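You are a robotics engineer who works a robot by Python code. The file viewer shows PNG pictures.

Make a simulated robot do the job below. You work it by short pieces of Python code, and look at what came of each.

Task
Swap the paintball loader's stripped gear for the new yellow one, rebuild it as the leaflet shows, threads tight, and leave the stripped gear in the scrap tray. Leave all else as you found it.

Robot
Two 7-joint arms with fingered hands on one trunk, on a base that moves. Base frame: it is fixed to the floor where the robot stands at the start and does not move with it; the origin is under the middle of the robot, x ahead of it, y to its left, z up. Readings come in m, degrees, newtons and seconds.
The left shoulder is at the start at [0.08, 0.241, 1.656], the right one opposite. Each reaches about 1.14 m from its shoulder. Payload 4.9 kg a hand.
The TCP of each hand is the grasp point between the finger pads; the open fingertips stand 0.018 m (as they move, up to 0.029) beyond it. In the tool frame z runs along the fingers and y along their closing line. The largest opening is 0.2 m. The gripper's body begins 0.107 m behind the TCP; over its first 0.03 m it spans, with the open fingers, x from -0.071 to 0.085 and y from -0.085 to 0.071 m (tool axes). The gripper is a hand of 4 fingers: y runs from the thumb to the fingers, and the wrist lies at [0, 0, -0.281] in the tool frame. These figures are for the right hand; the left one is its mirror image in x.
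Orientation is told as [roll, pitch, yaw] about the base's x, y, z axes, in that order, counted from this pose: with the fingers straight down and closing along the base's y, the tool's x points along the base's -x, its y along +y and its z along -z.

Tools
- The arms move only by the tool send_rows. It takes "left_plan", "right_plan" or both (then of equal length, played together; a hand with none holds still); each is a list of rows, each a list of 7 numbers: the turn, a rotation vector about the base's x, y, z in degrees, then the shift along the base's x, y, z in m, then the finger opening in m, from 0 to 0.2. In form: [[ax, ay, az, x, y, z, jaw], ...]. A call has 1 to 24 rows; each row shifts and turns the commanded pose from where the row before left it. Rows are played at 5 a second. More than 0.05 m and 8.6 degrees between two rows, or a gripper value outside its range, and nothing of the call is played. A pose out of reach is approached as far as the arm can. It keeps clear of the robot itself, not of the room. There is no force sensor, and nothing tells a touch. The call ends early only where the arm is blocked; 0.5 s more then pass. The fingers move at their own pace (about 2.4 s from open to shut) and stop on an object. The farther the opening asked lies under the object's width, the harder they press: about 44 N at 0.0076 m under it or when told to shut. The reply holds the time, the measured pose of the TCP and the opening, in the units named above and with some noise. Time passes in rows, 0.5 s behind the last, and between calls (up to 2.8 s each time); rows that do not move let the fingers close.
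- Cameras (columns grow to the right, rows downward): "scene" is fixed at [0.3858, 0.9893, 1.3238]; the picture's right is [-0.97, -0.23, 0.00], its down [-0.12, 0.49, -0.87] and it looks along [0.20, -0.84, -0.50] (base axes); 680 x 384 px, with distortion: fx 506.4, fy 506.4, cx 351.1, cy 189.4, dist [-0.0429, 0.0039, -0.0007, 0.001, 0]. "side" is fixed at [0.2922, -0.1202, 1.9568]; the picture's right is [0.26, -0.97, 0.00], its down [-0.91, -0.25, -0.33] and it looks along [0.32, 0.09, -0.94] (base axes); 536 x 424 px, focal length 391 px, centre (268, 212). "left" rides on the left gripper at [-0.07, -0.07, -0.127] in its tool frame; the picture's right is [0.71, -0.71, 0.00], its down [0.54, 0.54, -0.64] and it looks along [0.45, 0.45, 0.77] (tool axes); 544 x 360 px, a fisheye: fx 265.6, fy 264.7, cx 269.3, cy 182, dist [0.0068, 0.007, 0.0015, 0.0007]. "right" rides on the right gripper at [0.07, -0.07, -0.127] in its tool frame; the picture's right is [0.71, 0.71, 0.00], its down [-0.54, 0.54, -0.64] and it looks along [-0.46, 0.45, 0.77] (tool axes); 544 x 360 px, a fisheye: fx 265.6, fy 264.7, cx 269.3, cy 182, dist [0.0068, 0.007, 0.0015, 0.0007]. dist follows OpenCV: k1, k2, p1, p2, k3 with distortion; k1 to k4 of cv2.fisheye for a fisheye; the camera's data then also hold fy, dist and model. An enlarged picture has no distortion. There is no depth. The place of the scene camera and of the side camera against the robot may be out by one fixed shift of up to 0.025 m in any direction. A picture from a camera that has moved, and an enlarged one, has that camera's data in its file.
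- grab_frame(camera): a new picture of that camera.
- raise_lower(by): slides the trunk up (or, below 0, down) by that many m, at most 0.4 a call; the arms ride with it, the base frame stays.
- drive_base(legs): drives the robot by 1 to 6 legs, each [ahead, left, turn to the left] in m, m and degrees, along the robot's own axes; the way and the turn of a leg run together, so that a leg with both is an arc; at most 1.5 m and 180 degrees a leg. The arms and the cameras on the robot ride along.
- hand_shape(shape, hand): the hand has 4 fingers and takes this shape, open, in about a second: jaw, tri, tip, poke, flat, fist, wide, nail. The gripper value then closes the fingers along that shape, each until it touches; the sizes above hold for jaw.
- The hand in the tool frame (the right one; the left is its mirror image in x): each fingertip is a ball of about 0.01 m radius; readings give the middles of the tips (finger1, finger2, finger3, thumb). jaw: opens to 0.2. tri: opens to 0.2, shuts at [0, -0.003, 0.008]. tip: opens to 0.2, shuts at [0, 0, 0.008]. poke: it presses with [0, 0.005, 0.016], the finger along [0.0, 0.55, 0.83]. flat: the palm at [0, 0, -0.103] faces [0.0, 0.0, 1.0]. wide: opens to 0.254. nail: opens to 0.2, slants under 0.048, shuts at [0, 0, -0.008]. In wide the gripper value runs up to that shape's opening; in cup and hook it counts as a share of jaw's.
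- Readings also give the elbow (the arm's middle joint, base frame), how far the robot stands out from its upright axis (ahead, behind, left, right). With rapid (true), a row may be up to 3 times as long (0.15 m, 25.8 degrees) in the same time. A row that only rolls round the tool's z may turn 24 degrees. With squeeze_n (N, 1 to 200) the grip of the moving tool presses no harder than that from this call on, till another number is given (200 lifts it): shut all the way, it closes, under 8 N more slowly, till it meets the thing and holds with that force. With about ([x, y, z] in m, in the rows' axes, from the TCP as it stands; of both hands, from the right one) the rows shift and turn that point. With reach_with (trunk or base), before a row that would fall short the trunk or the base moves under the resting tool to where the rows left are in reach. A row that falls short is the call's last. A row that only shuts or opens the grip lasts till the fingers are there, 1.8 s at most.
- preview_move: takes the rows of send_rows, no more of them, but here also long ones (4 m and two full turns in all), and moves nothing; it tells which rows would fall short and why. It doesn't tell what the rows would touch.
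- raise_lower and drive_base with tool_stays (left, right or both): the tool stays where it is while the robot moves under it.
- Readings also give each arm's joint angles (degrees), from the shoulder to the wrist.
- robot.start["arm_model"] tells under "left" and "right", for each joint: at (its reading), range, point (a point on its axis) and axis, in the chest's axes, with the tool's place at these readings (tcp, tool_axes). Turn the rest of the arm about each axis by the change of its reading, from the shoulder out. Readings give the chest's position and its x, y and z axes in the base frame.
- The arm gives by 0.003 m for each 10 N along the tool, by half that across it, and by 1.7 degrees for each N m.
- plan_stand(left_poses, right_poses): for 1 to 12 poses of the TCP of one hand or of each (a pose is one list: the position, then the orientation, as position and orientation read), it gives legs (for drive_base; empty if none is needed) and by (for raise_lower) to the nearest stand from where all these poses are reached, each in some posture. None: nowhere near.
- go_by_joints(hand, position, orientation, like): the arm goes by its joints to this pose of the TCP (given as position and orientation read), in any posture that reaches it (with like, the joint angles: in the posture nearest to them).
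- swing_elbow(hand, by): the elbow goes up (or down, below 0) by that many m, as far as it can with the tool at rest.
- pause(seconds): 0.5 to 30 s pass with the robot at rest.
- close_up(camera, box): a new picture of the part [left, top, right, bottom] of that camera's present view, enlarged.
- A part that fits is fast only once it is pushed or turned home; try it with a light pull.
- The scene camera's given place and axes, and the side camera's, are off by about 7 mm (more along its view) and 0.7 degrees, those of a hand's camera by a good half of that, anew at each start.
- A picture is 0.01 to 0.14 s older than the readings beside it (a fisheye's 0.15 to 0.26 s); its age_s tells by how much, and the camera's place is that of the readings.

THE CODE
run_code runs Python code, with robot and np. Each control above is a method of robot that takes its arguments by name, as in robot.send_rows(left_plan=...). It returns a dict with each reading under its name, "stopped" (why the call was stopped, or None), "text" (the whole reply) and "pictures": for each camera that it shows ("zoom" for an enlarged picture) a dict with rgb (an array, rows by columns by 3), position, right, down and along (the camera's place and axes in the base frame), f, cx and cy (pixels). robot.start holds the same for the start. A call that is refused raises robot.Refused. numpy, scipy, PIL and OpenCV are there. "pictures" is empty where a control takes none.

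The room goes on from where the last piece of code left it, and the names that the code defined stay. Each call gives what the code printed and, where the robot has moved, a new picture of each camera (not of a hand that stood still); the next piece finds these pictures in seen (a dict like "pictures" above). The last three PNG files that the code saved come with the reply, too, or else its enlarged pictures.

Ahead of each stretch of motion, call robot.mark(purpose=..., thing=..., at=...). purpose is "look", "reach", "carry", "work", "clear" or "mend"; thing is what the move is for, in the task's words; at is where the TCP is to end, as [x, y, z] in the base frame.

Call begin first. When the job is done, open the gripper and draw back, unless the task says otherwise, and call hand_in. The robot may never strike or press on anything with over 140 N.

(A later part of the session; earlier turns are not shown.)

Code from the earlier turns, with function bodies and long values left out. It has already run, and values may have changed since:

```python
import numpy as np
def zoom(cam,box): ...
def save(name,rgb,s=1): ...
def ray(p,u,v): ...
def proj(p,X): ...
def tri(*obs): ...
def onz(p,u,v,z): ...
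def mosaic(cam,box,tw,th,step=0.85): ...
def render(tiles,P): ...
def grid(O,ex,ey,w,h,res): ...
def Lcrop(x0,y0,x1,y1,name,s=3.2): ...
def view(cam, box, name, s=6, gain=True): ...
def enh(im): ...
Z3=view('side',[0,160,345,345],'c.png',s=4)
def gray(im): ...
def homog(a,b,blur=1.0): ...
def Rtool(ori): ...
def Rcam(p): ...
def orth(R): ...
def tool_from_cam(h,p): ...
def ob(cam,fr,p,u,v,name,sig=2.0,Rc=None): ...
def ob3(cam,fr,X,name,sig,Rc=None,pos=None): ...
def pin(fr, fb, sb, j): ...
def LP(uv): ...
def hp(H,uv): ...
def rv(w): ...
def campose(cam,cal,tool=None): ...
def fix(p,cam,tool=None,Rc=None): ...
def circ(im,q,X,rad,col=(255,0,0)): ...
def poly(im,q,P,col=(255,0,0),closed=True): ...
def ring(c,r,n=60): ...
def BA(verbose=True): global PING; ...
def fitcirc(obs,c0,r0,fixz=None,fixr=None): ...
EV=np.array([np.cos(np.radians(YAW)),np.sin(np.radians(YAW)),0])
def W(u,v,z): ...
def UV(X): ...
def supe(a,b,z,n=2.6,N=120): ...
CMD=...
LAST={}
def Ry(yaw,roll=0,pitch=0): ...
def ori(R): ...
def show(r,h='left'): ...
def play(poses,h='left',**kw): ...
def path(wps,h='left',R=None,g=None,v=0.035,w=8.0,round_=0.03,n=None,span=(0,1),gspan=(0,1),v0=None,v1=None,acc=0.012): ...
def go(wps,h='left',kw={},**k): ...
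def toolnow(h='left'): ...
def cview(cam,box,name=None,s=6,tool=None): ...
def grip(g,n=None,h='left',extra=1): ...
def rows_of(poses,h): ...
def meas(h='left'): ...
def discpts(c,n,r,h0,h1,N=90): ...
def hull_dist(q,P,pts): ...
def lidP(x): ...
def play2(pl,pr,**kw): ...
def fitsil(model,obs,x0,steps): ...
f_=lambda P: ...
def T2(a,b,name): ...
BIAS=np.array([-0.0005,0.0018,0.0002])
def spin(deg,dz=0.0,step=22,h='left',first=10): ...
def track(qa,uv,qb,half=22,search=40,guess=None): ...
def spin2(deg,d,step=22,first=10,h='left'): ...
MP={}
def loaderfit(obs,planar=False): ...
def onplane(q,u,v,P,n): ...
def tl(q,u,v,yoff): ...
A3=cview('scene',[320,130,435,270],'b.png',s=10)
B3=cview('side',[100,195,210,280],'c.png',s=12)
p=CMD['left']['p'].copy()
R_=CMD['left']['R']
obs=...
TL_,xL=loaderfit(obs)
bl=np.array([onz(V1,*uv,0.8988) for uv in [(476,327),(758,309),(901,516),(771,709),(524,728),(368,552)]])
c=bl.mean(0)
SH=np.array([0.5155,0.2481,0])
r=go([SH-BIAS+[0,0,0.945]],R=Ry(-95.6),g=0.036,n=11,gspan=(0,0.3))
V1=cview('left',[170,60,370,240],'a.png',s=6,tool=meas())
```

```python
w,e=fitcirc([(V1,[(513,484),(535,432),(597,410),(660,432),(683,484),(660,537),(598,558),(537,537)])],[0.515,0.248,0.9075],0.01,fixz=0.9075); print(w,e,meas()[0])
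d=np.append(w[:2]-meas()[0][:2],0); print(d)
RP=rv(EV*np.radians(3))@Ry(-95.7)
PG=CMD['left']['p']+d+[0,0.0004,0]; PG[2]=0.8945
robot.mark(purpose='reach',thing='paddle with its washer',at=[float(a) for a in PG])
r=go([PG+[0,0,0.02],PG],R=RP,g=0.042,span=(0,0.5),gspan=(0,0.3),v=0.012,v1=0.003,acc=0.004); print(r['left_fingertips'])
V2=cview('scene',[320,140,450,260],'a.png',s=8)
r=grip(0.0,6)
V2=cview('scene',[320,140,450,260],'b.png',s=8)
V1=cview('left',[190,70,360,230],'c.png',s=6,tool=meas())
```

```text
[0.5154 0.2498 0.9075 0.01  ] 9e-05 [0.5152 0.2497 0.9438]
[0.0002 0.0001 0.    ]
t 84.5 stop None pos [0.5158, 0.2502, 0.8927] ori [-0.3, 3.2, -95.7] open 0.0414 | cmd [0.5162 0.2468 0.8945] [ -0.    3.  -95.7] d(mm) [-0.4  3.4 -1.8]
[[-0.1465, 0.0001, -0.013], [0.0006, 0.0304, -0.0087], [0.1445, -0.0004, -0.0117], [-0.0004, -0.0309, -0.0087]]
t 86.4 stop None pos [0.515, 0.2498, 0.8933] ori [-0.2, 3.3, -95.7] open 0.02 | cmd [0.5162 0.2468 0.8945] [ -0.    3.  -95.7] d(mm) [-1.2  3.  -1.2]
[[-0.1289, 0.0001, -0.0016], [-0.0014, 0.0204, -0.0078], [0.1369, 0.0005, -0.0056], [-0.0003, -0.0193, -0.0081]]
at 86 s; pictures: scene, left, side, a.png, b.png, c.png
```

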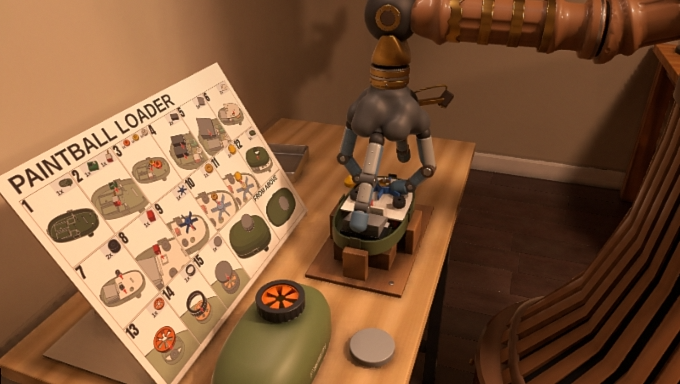

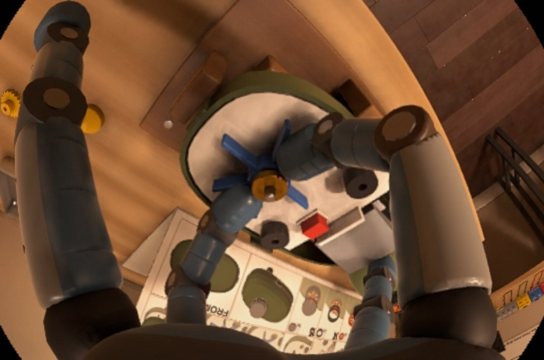

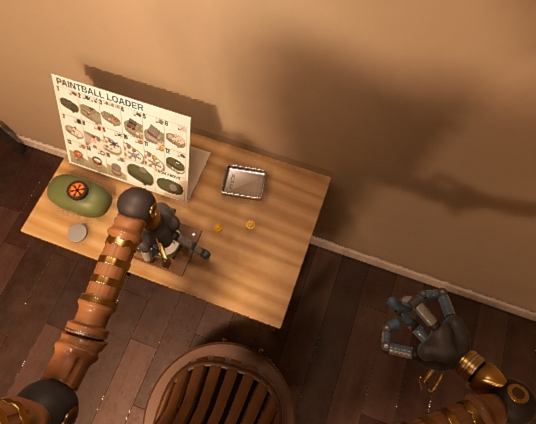

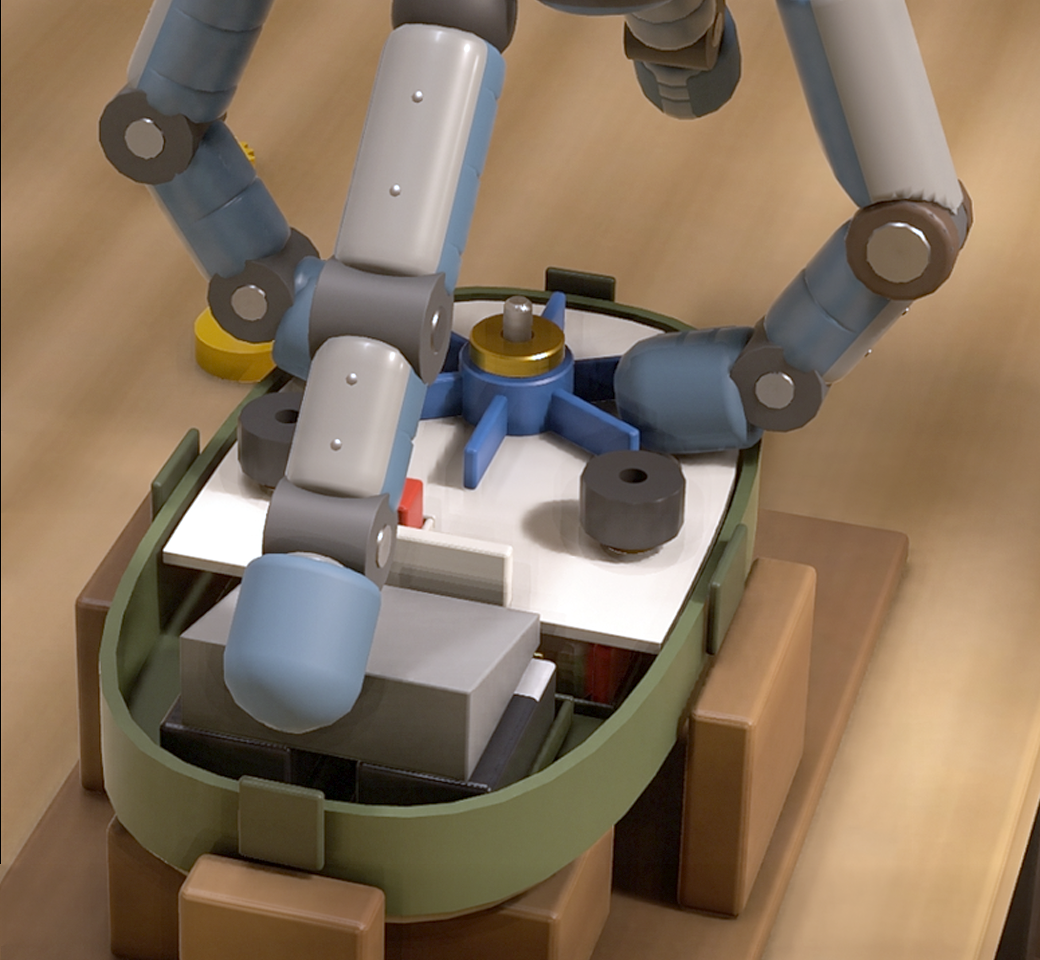

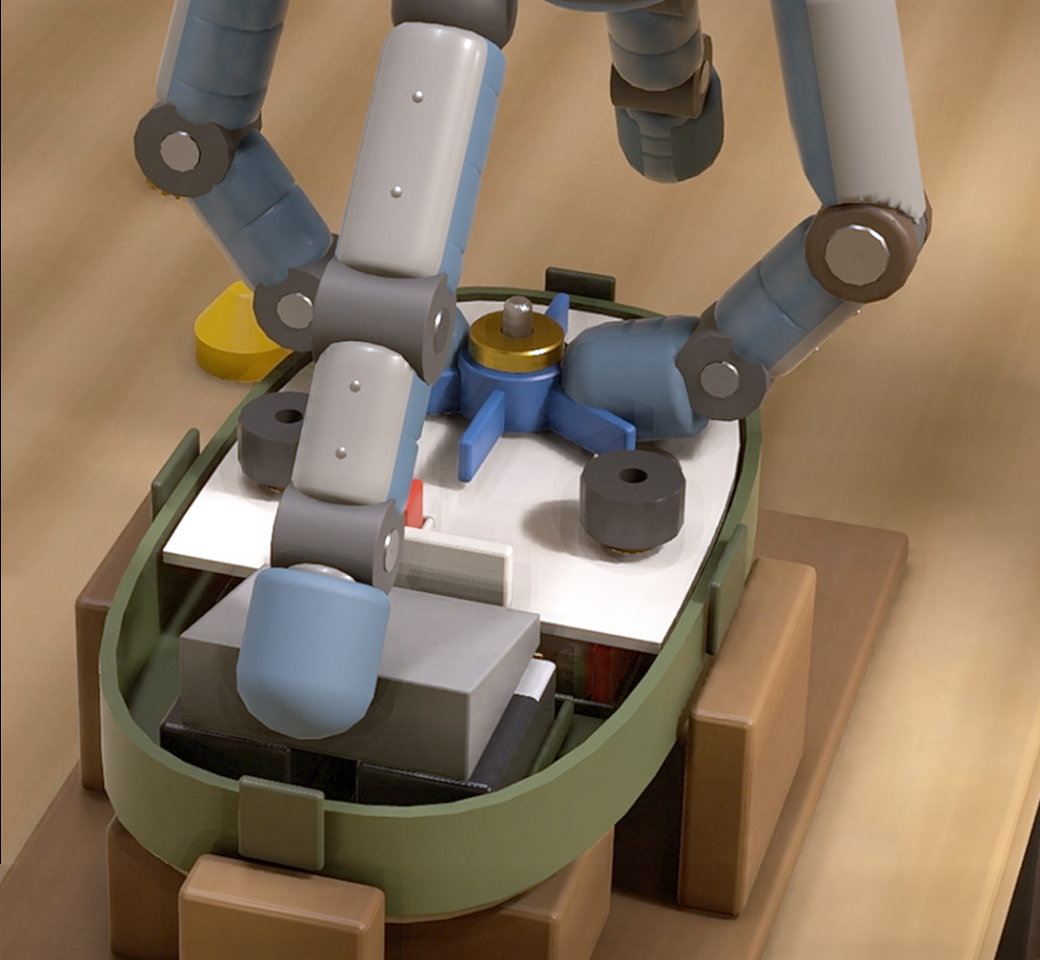

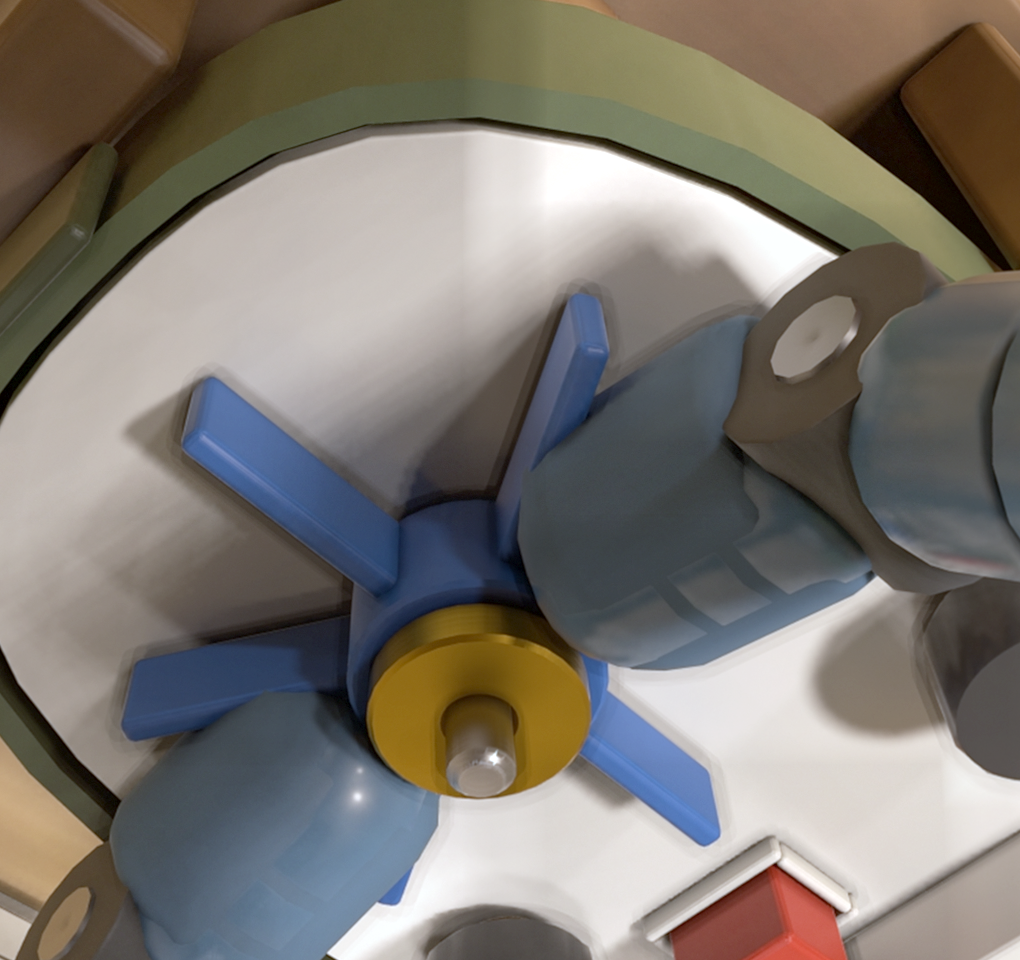

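```python
PAD_V0=V1; PAD_T0=meas()
robot.mark(purpose='carry',thing='paddle with its washer, to the table',at=[0.55,-0.06,0.825])
r=go([PG+[0,0,0.04]],v=0.006,v0=0.002,v1=0.004,acc=0.002); print(r['left_fingertips'])
V2=cview('scene',[320,130,450,260],'b.png',s=8)
V1=cview('left',[190,70,360,230],'c.png',s=6,tool=meas())
```

```text
t 88.5 stop None pos [0.5149, 0.2501, 0.9341] ori [-0.2, 3.1, -95.6] open 0.0193 | cmd [0.5162 0.2468 0.9345] [ -0.    3.  -95.7] d(mm) [-1.3  3.3 -0.4]
[[-0.1175, 0.0001, 0.0055], [0.0002, 0.0196, -0.008], [0.1287, -0.0005, 0.0006], [-0.0003, -0.0193, -0.0081]]
at 88 s; pictures: scene, left, side, b.png, c.png
```

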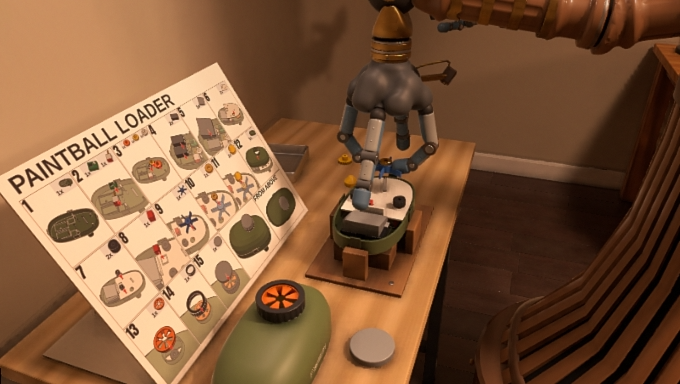

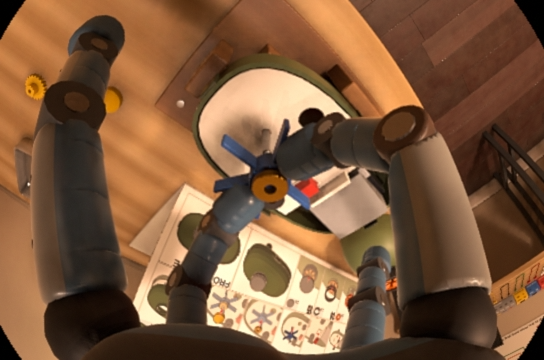

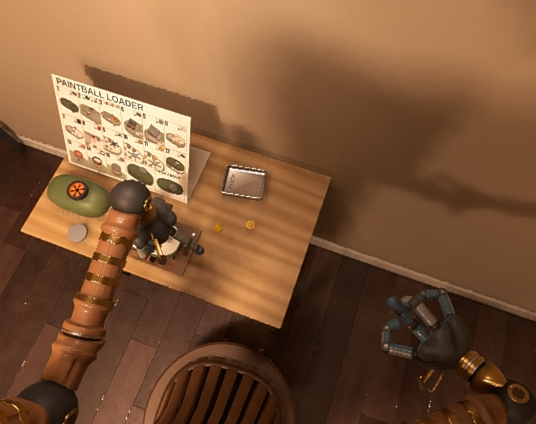

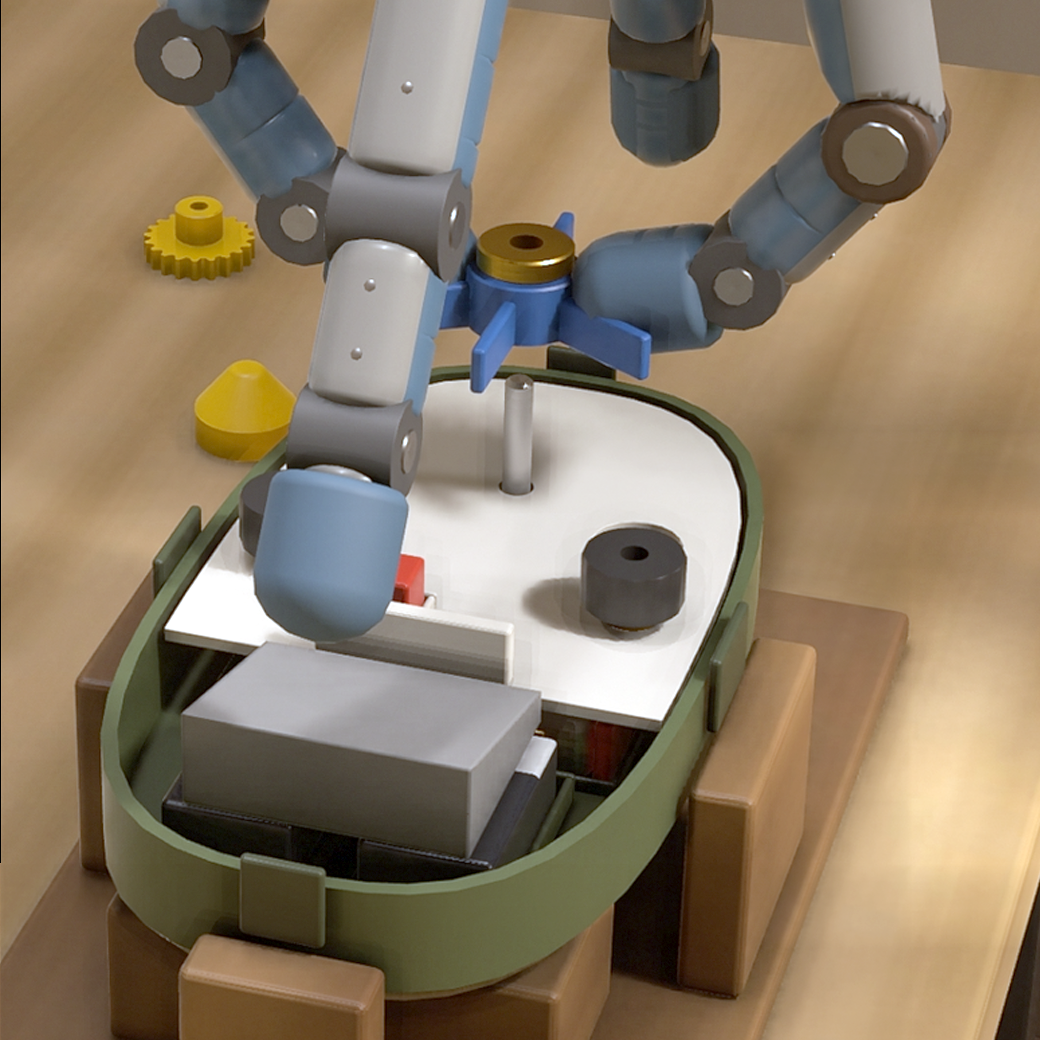

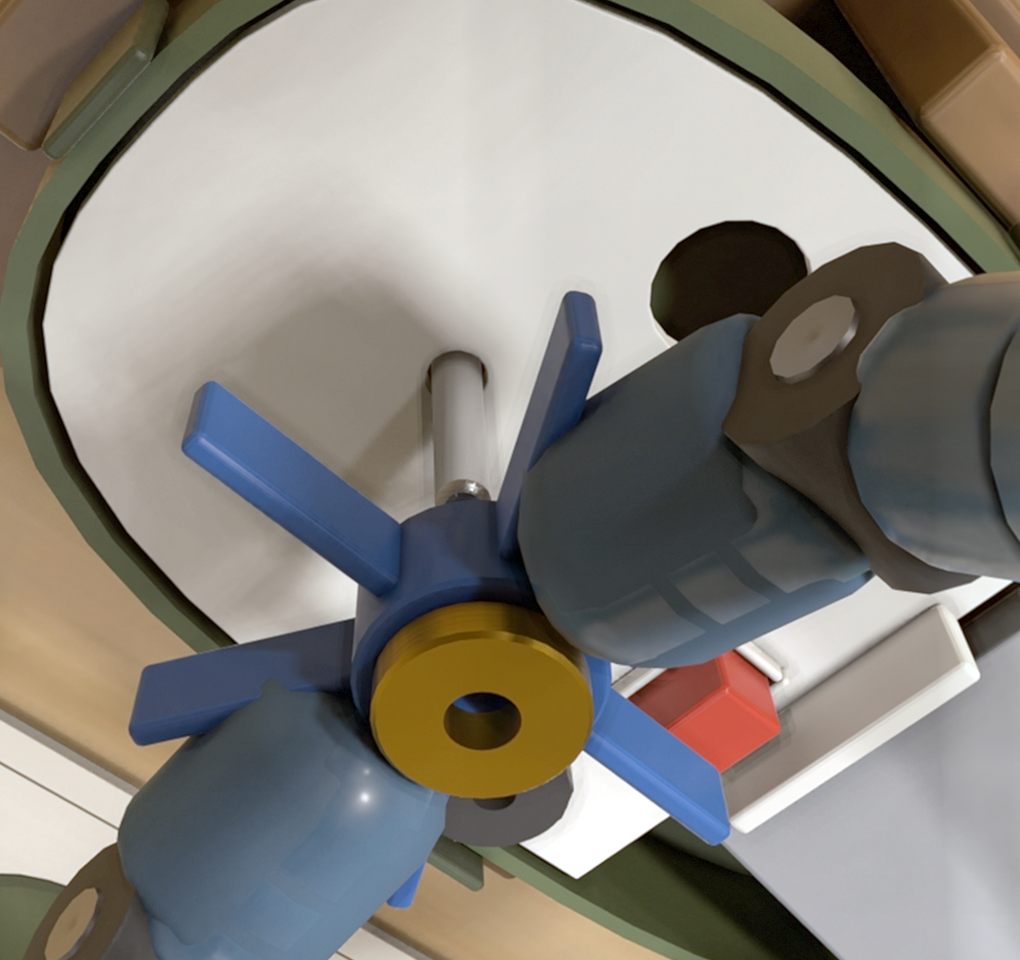

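```python
PADP=np.array([0.55,-0.055,0.8255])
r=go([PG+[0,-0.005,0.06],PADP+[0,0.03,0.115],PADP+[0,0,0.028]],v=0.04,acc=0.008,round_=0.06,kw=dict(squeeze_n=10)); print(r['left_fingertips'])
V2=cview('scene',[320,70,450,190],'b.png',s=8)
V1=cview('left',[190,70,360,230],'c.png',s=6,tool=meas())
```

```text
t 91.5 stop None pos [0.5484, -0.0538, 0.8505] ori [-0.3, 3.2, -95.7] open 0.0191 | cmd [ 0.55   -0.055   0.8535] [ -0.    3.  -95.7] d(mm) [-1.6  1.2 -3. ]
[[-0.1167, -0.0001, 0.0062], [0.0002, 0.0196, -0.008], [0.1287, -0.0005, 0.0006], [-0.0003, -0.0193, -0.0081]]
at 91 s; pictures: scene, left, side, b.png, c.png
```

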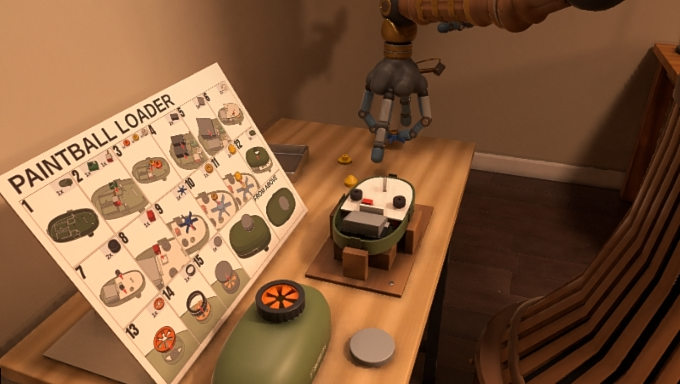

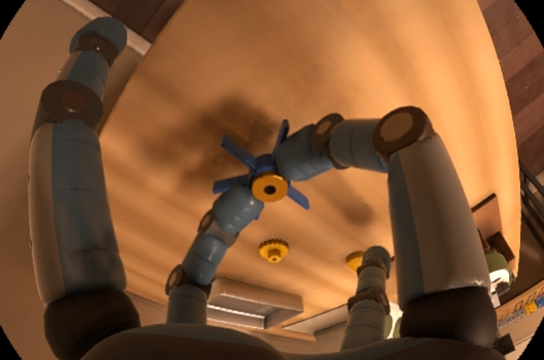

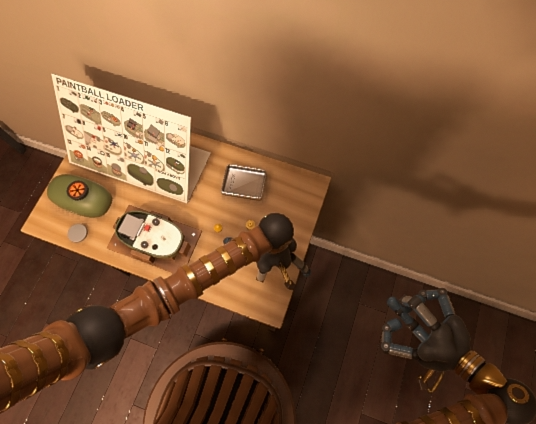

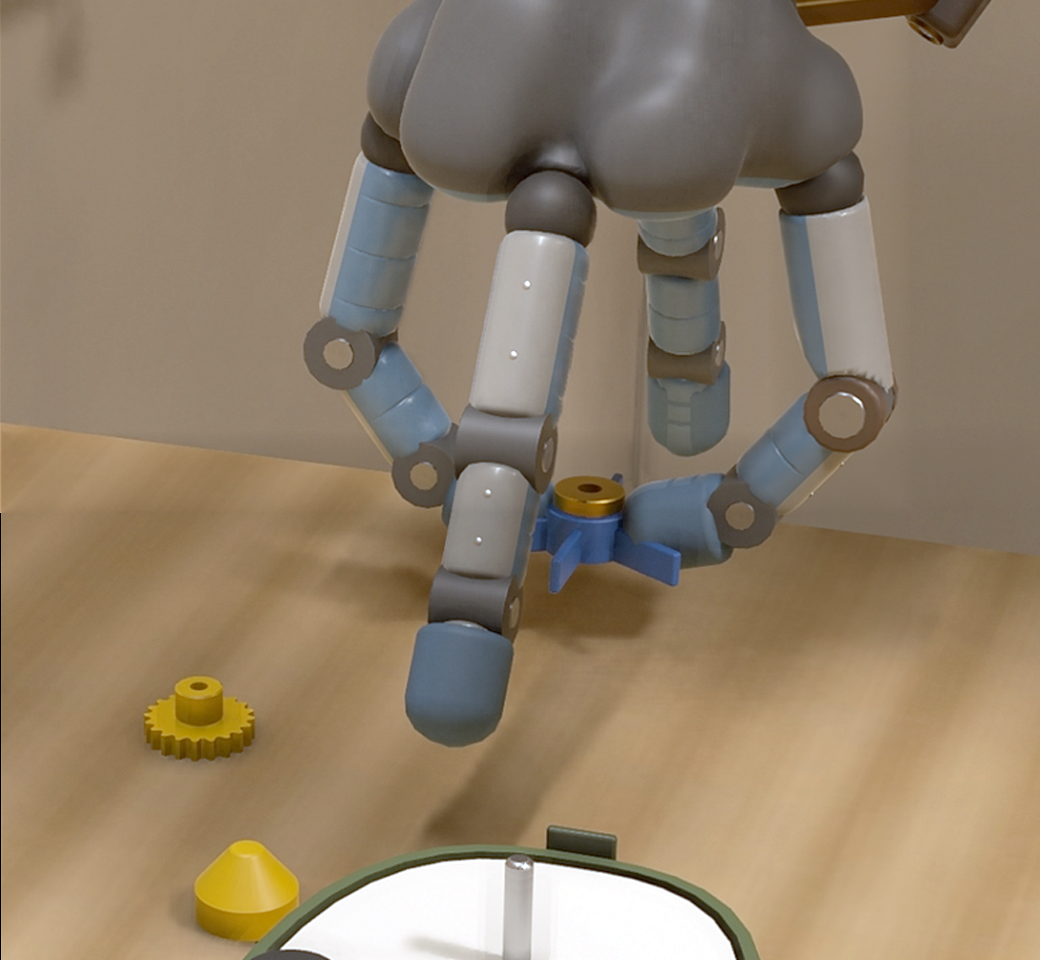

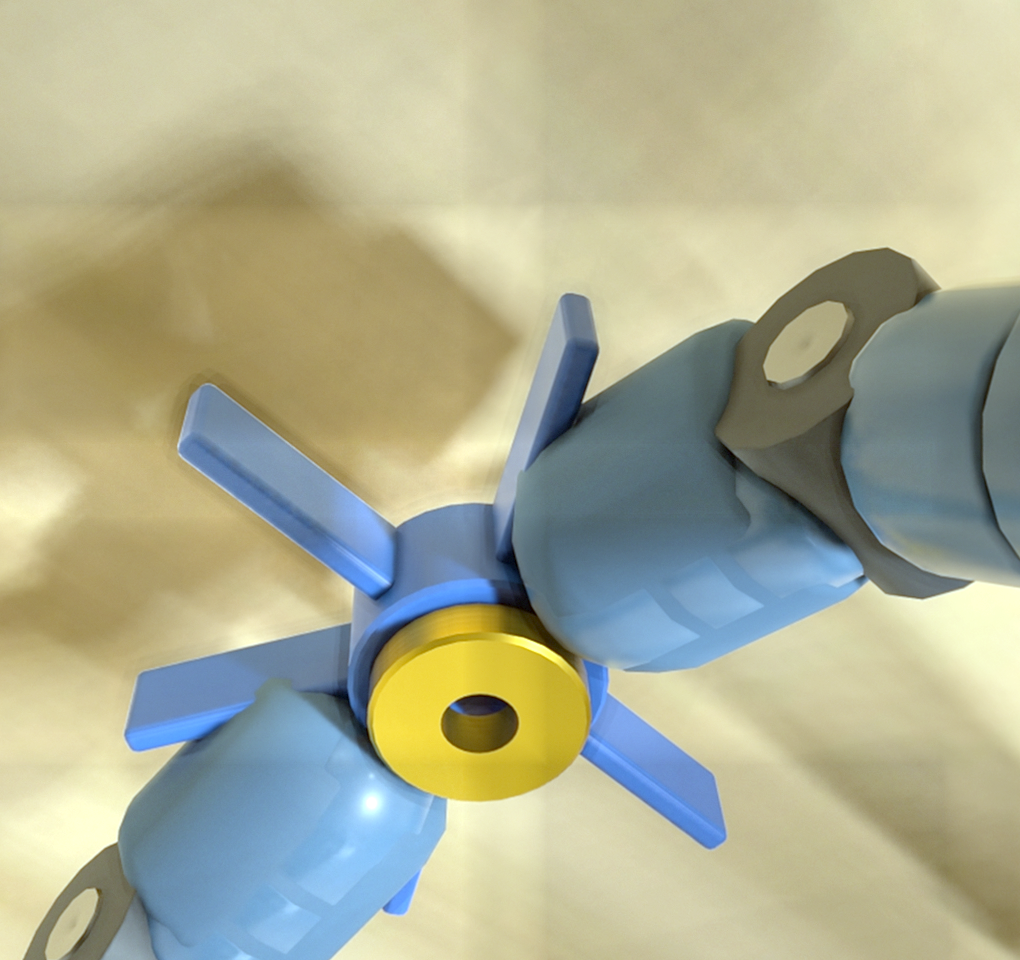

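```python
print(onz(fix(Z3,'side'),1127,675,0.82))
PADP=np.array([0.55,-0.058,0.8252])
r=go([PADP+[0,0,0.012],PADP],v=0.008,v1=0.002,acc=0.003,round_=0.008); print(r['left_fingertips'])
V2=cview('scene',[340,100,440,180],'b.png',s=10)
V1=cview('left',[190,70,360,230],'c.png',s=6,tool=meas())
```

```text
[ 0.3678 -0.1394  0.82  ]
t 92.8 stop None pos [0.5488, -0.0562, 0.8233] ori [-0.2, 3.1, -95.7] open 0.0192 | cmd [ 0.55   -0.058   0.8252] [ -0.    3.  -95.7] d(mm) [-1.2  1.8 -1.9]
[[-0.1167, -0.0001, 0.0062], [-0.0011, 0.0201, -0.0077], [0.1287, -0.0005, 0.0006], [0.0004, -0.0179, -0.0078]]
at 93 s; pictures: scene, left, side, b.png, c.png
```

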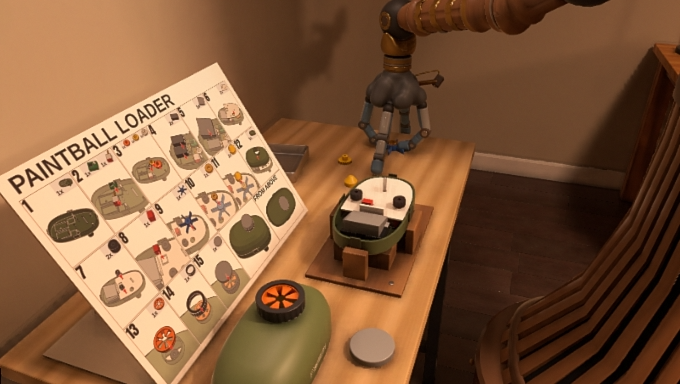

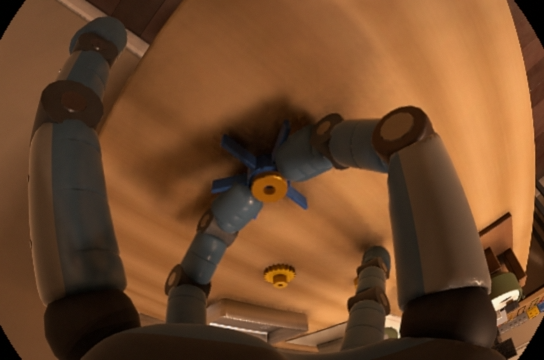

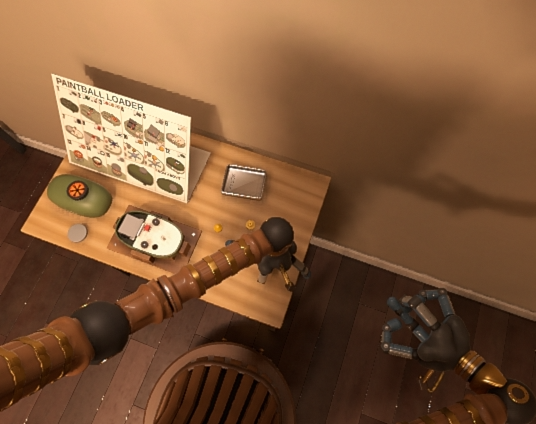

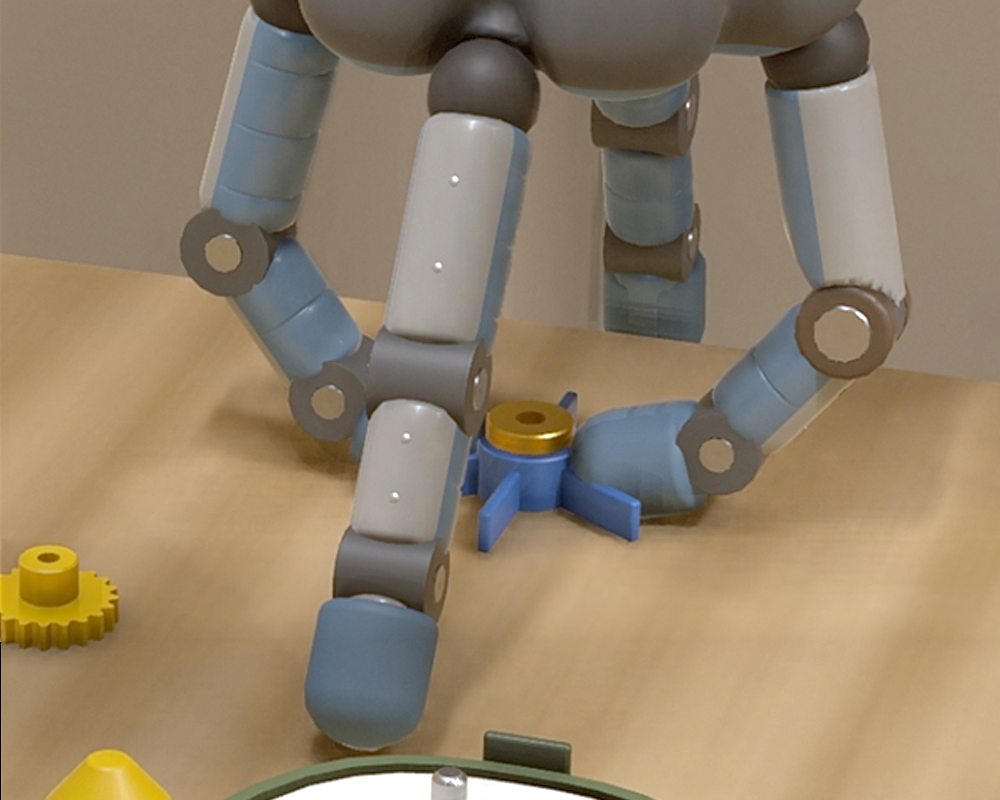

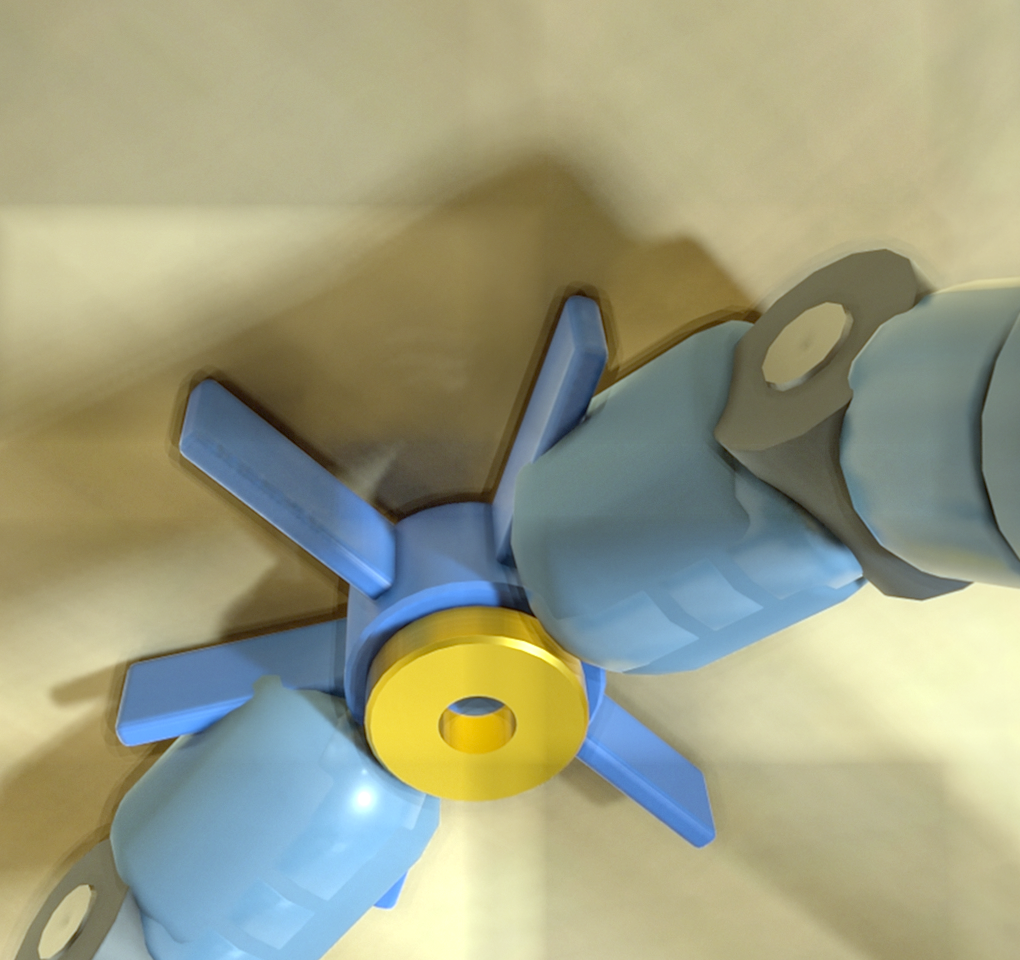

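```python
PAD_PUT=dict(CMD['left'])
robot.mark(purpose='clear',thing='paddle',at=[0.55,-0.058,0.86])
r=grip(0.042,extra=0)
robot.mark(purpose='reach',thing='near thumb nut',at=[0.484,0.293,0.91])
r=go([PADP+[0,0,0.07],[0.52,0.08,0.97]],R=Ry(-125),span=(0.35,1),v=0.04,v1=0.02)
r=robot.hand_shape(shape='tip',hand='left'); LAST.update(r); CMD['left']['g']=0.2; print(r['left_fingertips'])
NN=TL_(MP['nutN'])*[1,1,0]
BIAS=np.array([-0.0007,0.0025,-0.0005])
r=go([NN+[0.005,-0.03,0.975],NN-BIAS+[0,0,0.94]],R=Ry(-192),g=0.034,gspan=(0,0.1),n=11,span=(0,0.85)); print(r['left_fingertips'],r['left_joint angles'])
V1=cview('left',[150,20,390,240],'a.png',s=5,tool=meas())
V2=cview('scene',[320,110,490,270],'b.png',s=6)
```

```text
t 94.5 stop None pos [0.5485, -0.0561, 0.8229] ori [-0.2, 3.1, -95.7] open 0.0417 | cmd [ 0.55   -0.058   0.8252] [ -0.    3.  -95.7] d(mm) [-1.5  1.9 -2.3]
[[-0.1458, 0.0004, -0.0125], [-0.0003, 0.0311, -0.0081], [0.1404, 0.0003, -0.0087], [-0.0008, -0.0303, -0.0074]]
t 96.6 stop None pos [0.5188, 0.0823, 0.9687] ori [0.2, 0.0, -124.8] open 0.0417 | cmd [0.52 0.08 0.97] [   0.    0. -125.] d(mm) [-1.2  2.3 -1.3]
[[-0.1458, 0.0004, -0.0125], [-0.0002, 0.108, 0.0085], [0.1442, 0.0, -0.0111], [0.0001, -0.1073, 0.0093]]
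t 100.5 stop None pos [0.4824, 0.2932, 0.9391] ori [0.0, 0.1, 168.1] open 0.0409 | cmd [0.4845 0.2906 0.9405] [  0.   0. 168.] d(mm) [-2.1  2.6 -1.4]
[[-0.1458, 0.0004, -0.0125], [0.0004, 0.0254, 0.0084], [0.1425, -0.0001, -0.0099], [0.0001, -0.0334, 0.0072]] [18.3, -6.7, -9.7, 104.3, -1.1, -97.5, -110.7]
at 101 s; pictures: scene, left, side, a.png, b.png
```

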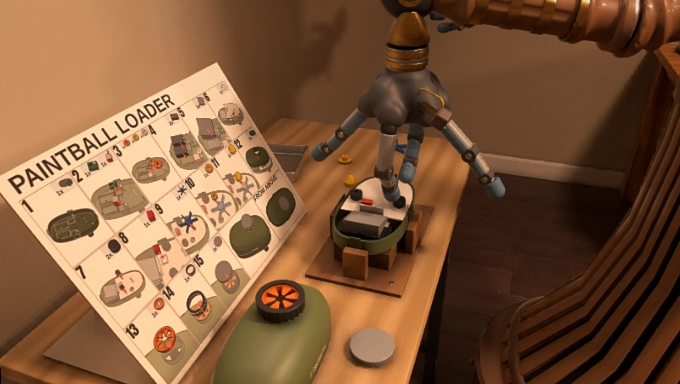

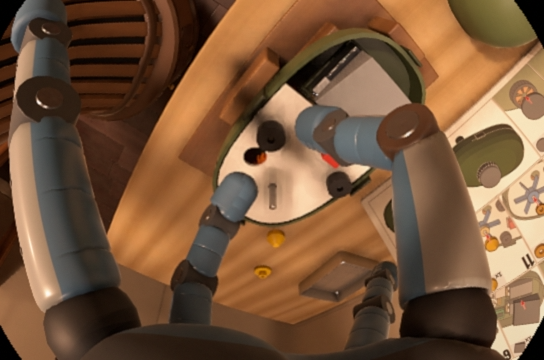

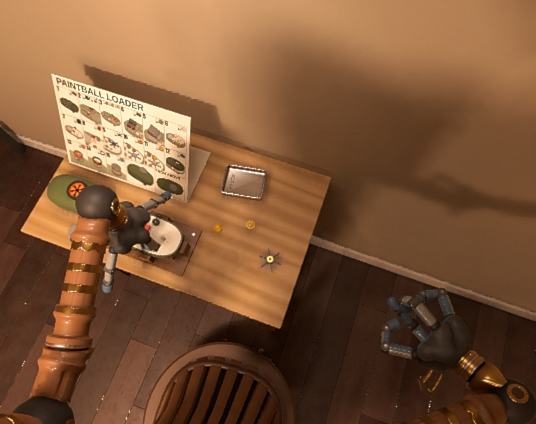

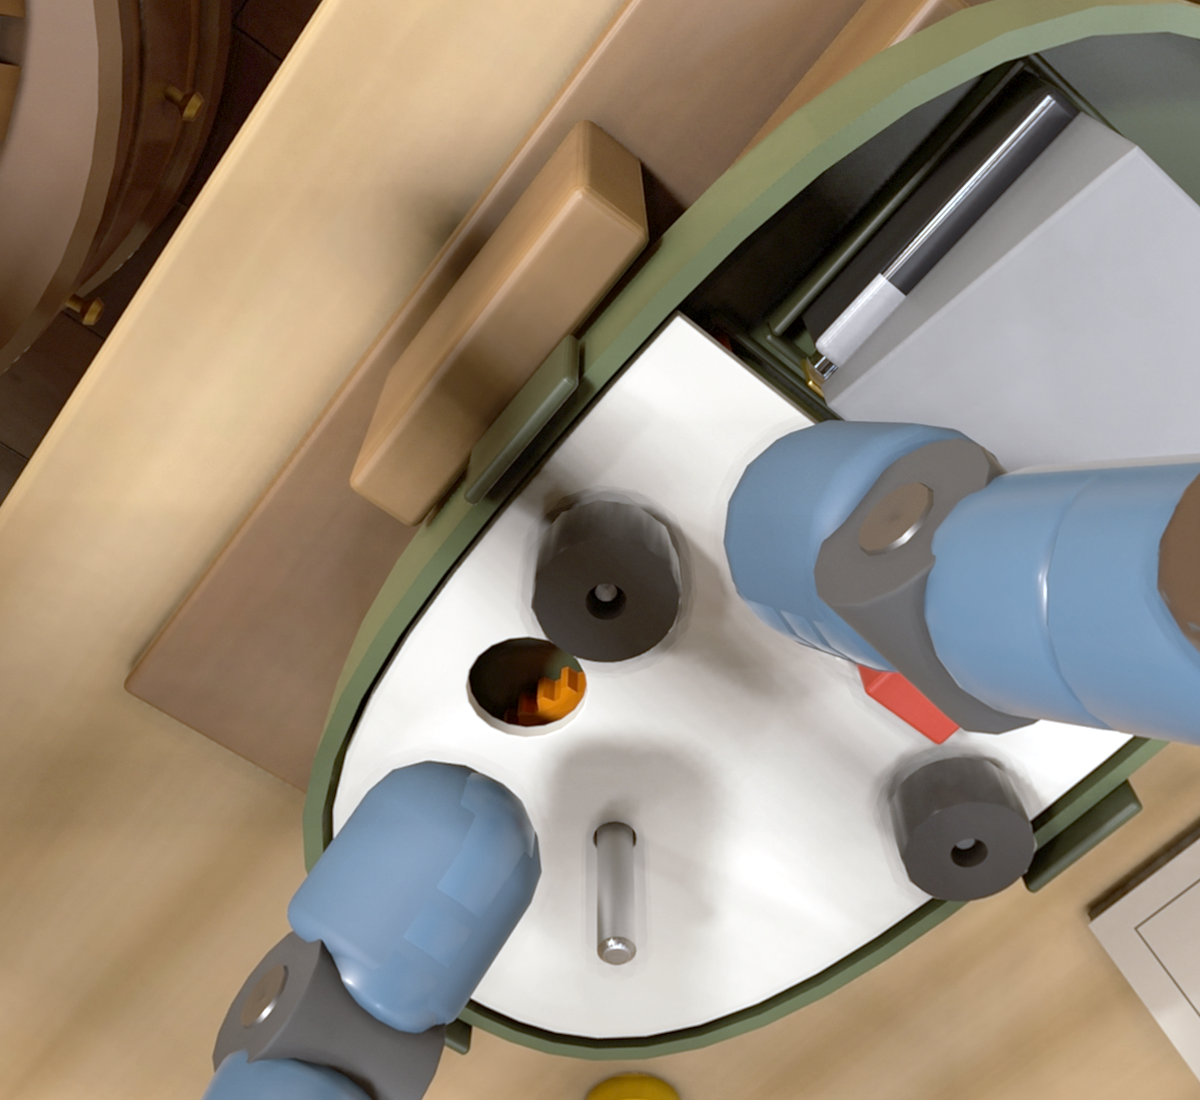

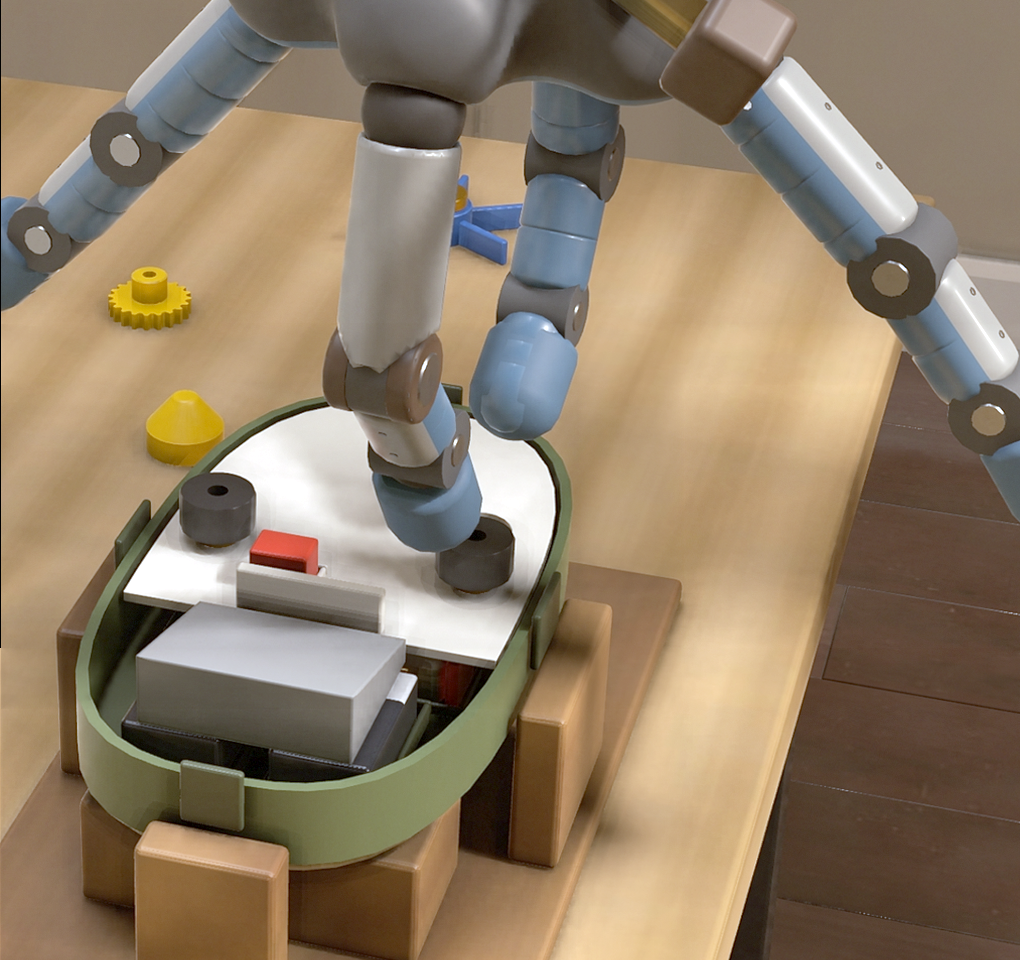

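```python
c=onz(V1,606,603,0.9036); print(c,meas()[0],onz(V1,968,853,0.9036),onz(V1,617,951,0.9153))
d=np.append(c[:2]-meas()[0][:2],0); print(d)
NG=CMD['left']['p']+d; NG[2]=0.9097
r=go([NG+[0,0,0.012],NG],R=Ry(-186),g=0.030,v=0.01,v1=0.003,acc=0.004,round_=0.008); print(r['left_fingertips'])
r=grip(0.0,14)
Va=cview('left',[215,100,325,210],'a.png',s=8,tool=meas())
robot.mark(purpose='work',thing='near thumb nut: unscrew it',at=[0.484,0.293,0.915])
r=play(spin2(50,[0,0,0.0003],step=14)); print(r['left_fingertips'])
Vb=cview('left',[215,100,325,210],'b.png',s=8,tool=meas())
V2=cview('scene',[330,160,440,260],'c.png',s=10)
```

```text
[0.4828 0.2941 0.9036] [0.4824 0.2932 0.9391] [0.5543 0.2868 0.9036] [0.5136 0.2501 0.9153]
[0.0004 0.0009 0.    ]
t 102.0 stop None pos [0.4845, 0.2943, 0.9096] ori [-0.1, -0.2, 173.9] open 0.0313 | cmd [0.485  0.2915 0.9097] [  0.   0. 174.] d(mm) [-0.5  2.8 -0.1]
[[-0.1428, 0.0, -0.0091], [0.0001, 0.0216, 0.0072], [0.1413, -0.0004, -0.009], [0.0, -0.0243, 0.0068]]
t 103.7 stop None pos [0.4844, 0.2942, 0.9092] ori [-0.1, -0.1, 173.9] open 0.0172 | cmd [0.485  0.2915 0.9097] [  0.   0. 174.] d(mm) [-0.6  2.7 -0.5]
[[-0.1277, -0.0001, 0.0003], [0.0005, 0.0171, 0.0086], [0.1289, 0.0, 0.0003], [-0.0002, -0.0163, 0.0065]]
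t 105.0 stop None pos [0.4831, 0.2948, 0.9085] ori [-0.4, -0.1, -136.2] open 0.0169 | cmd [0.485  0.2915 0.91  ] [   0.    0. -136.] d(mm) [-1.9  3.3 -1.5]
[[-0.1151, -0.0004, 0.0065], [-0.0055, 0.0175, 0.0068], [0.1158, 0.0002, 0.0054], [-0.0009, -0.0161, 0.0076]]
at 105 s; pictures: scene, left, side, a.png, b.png, c.png
```

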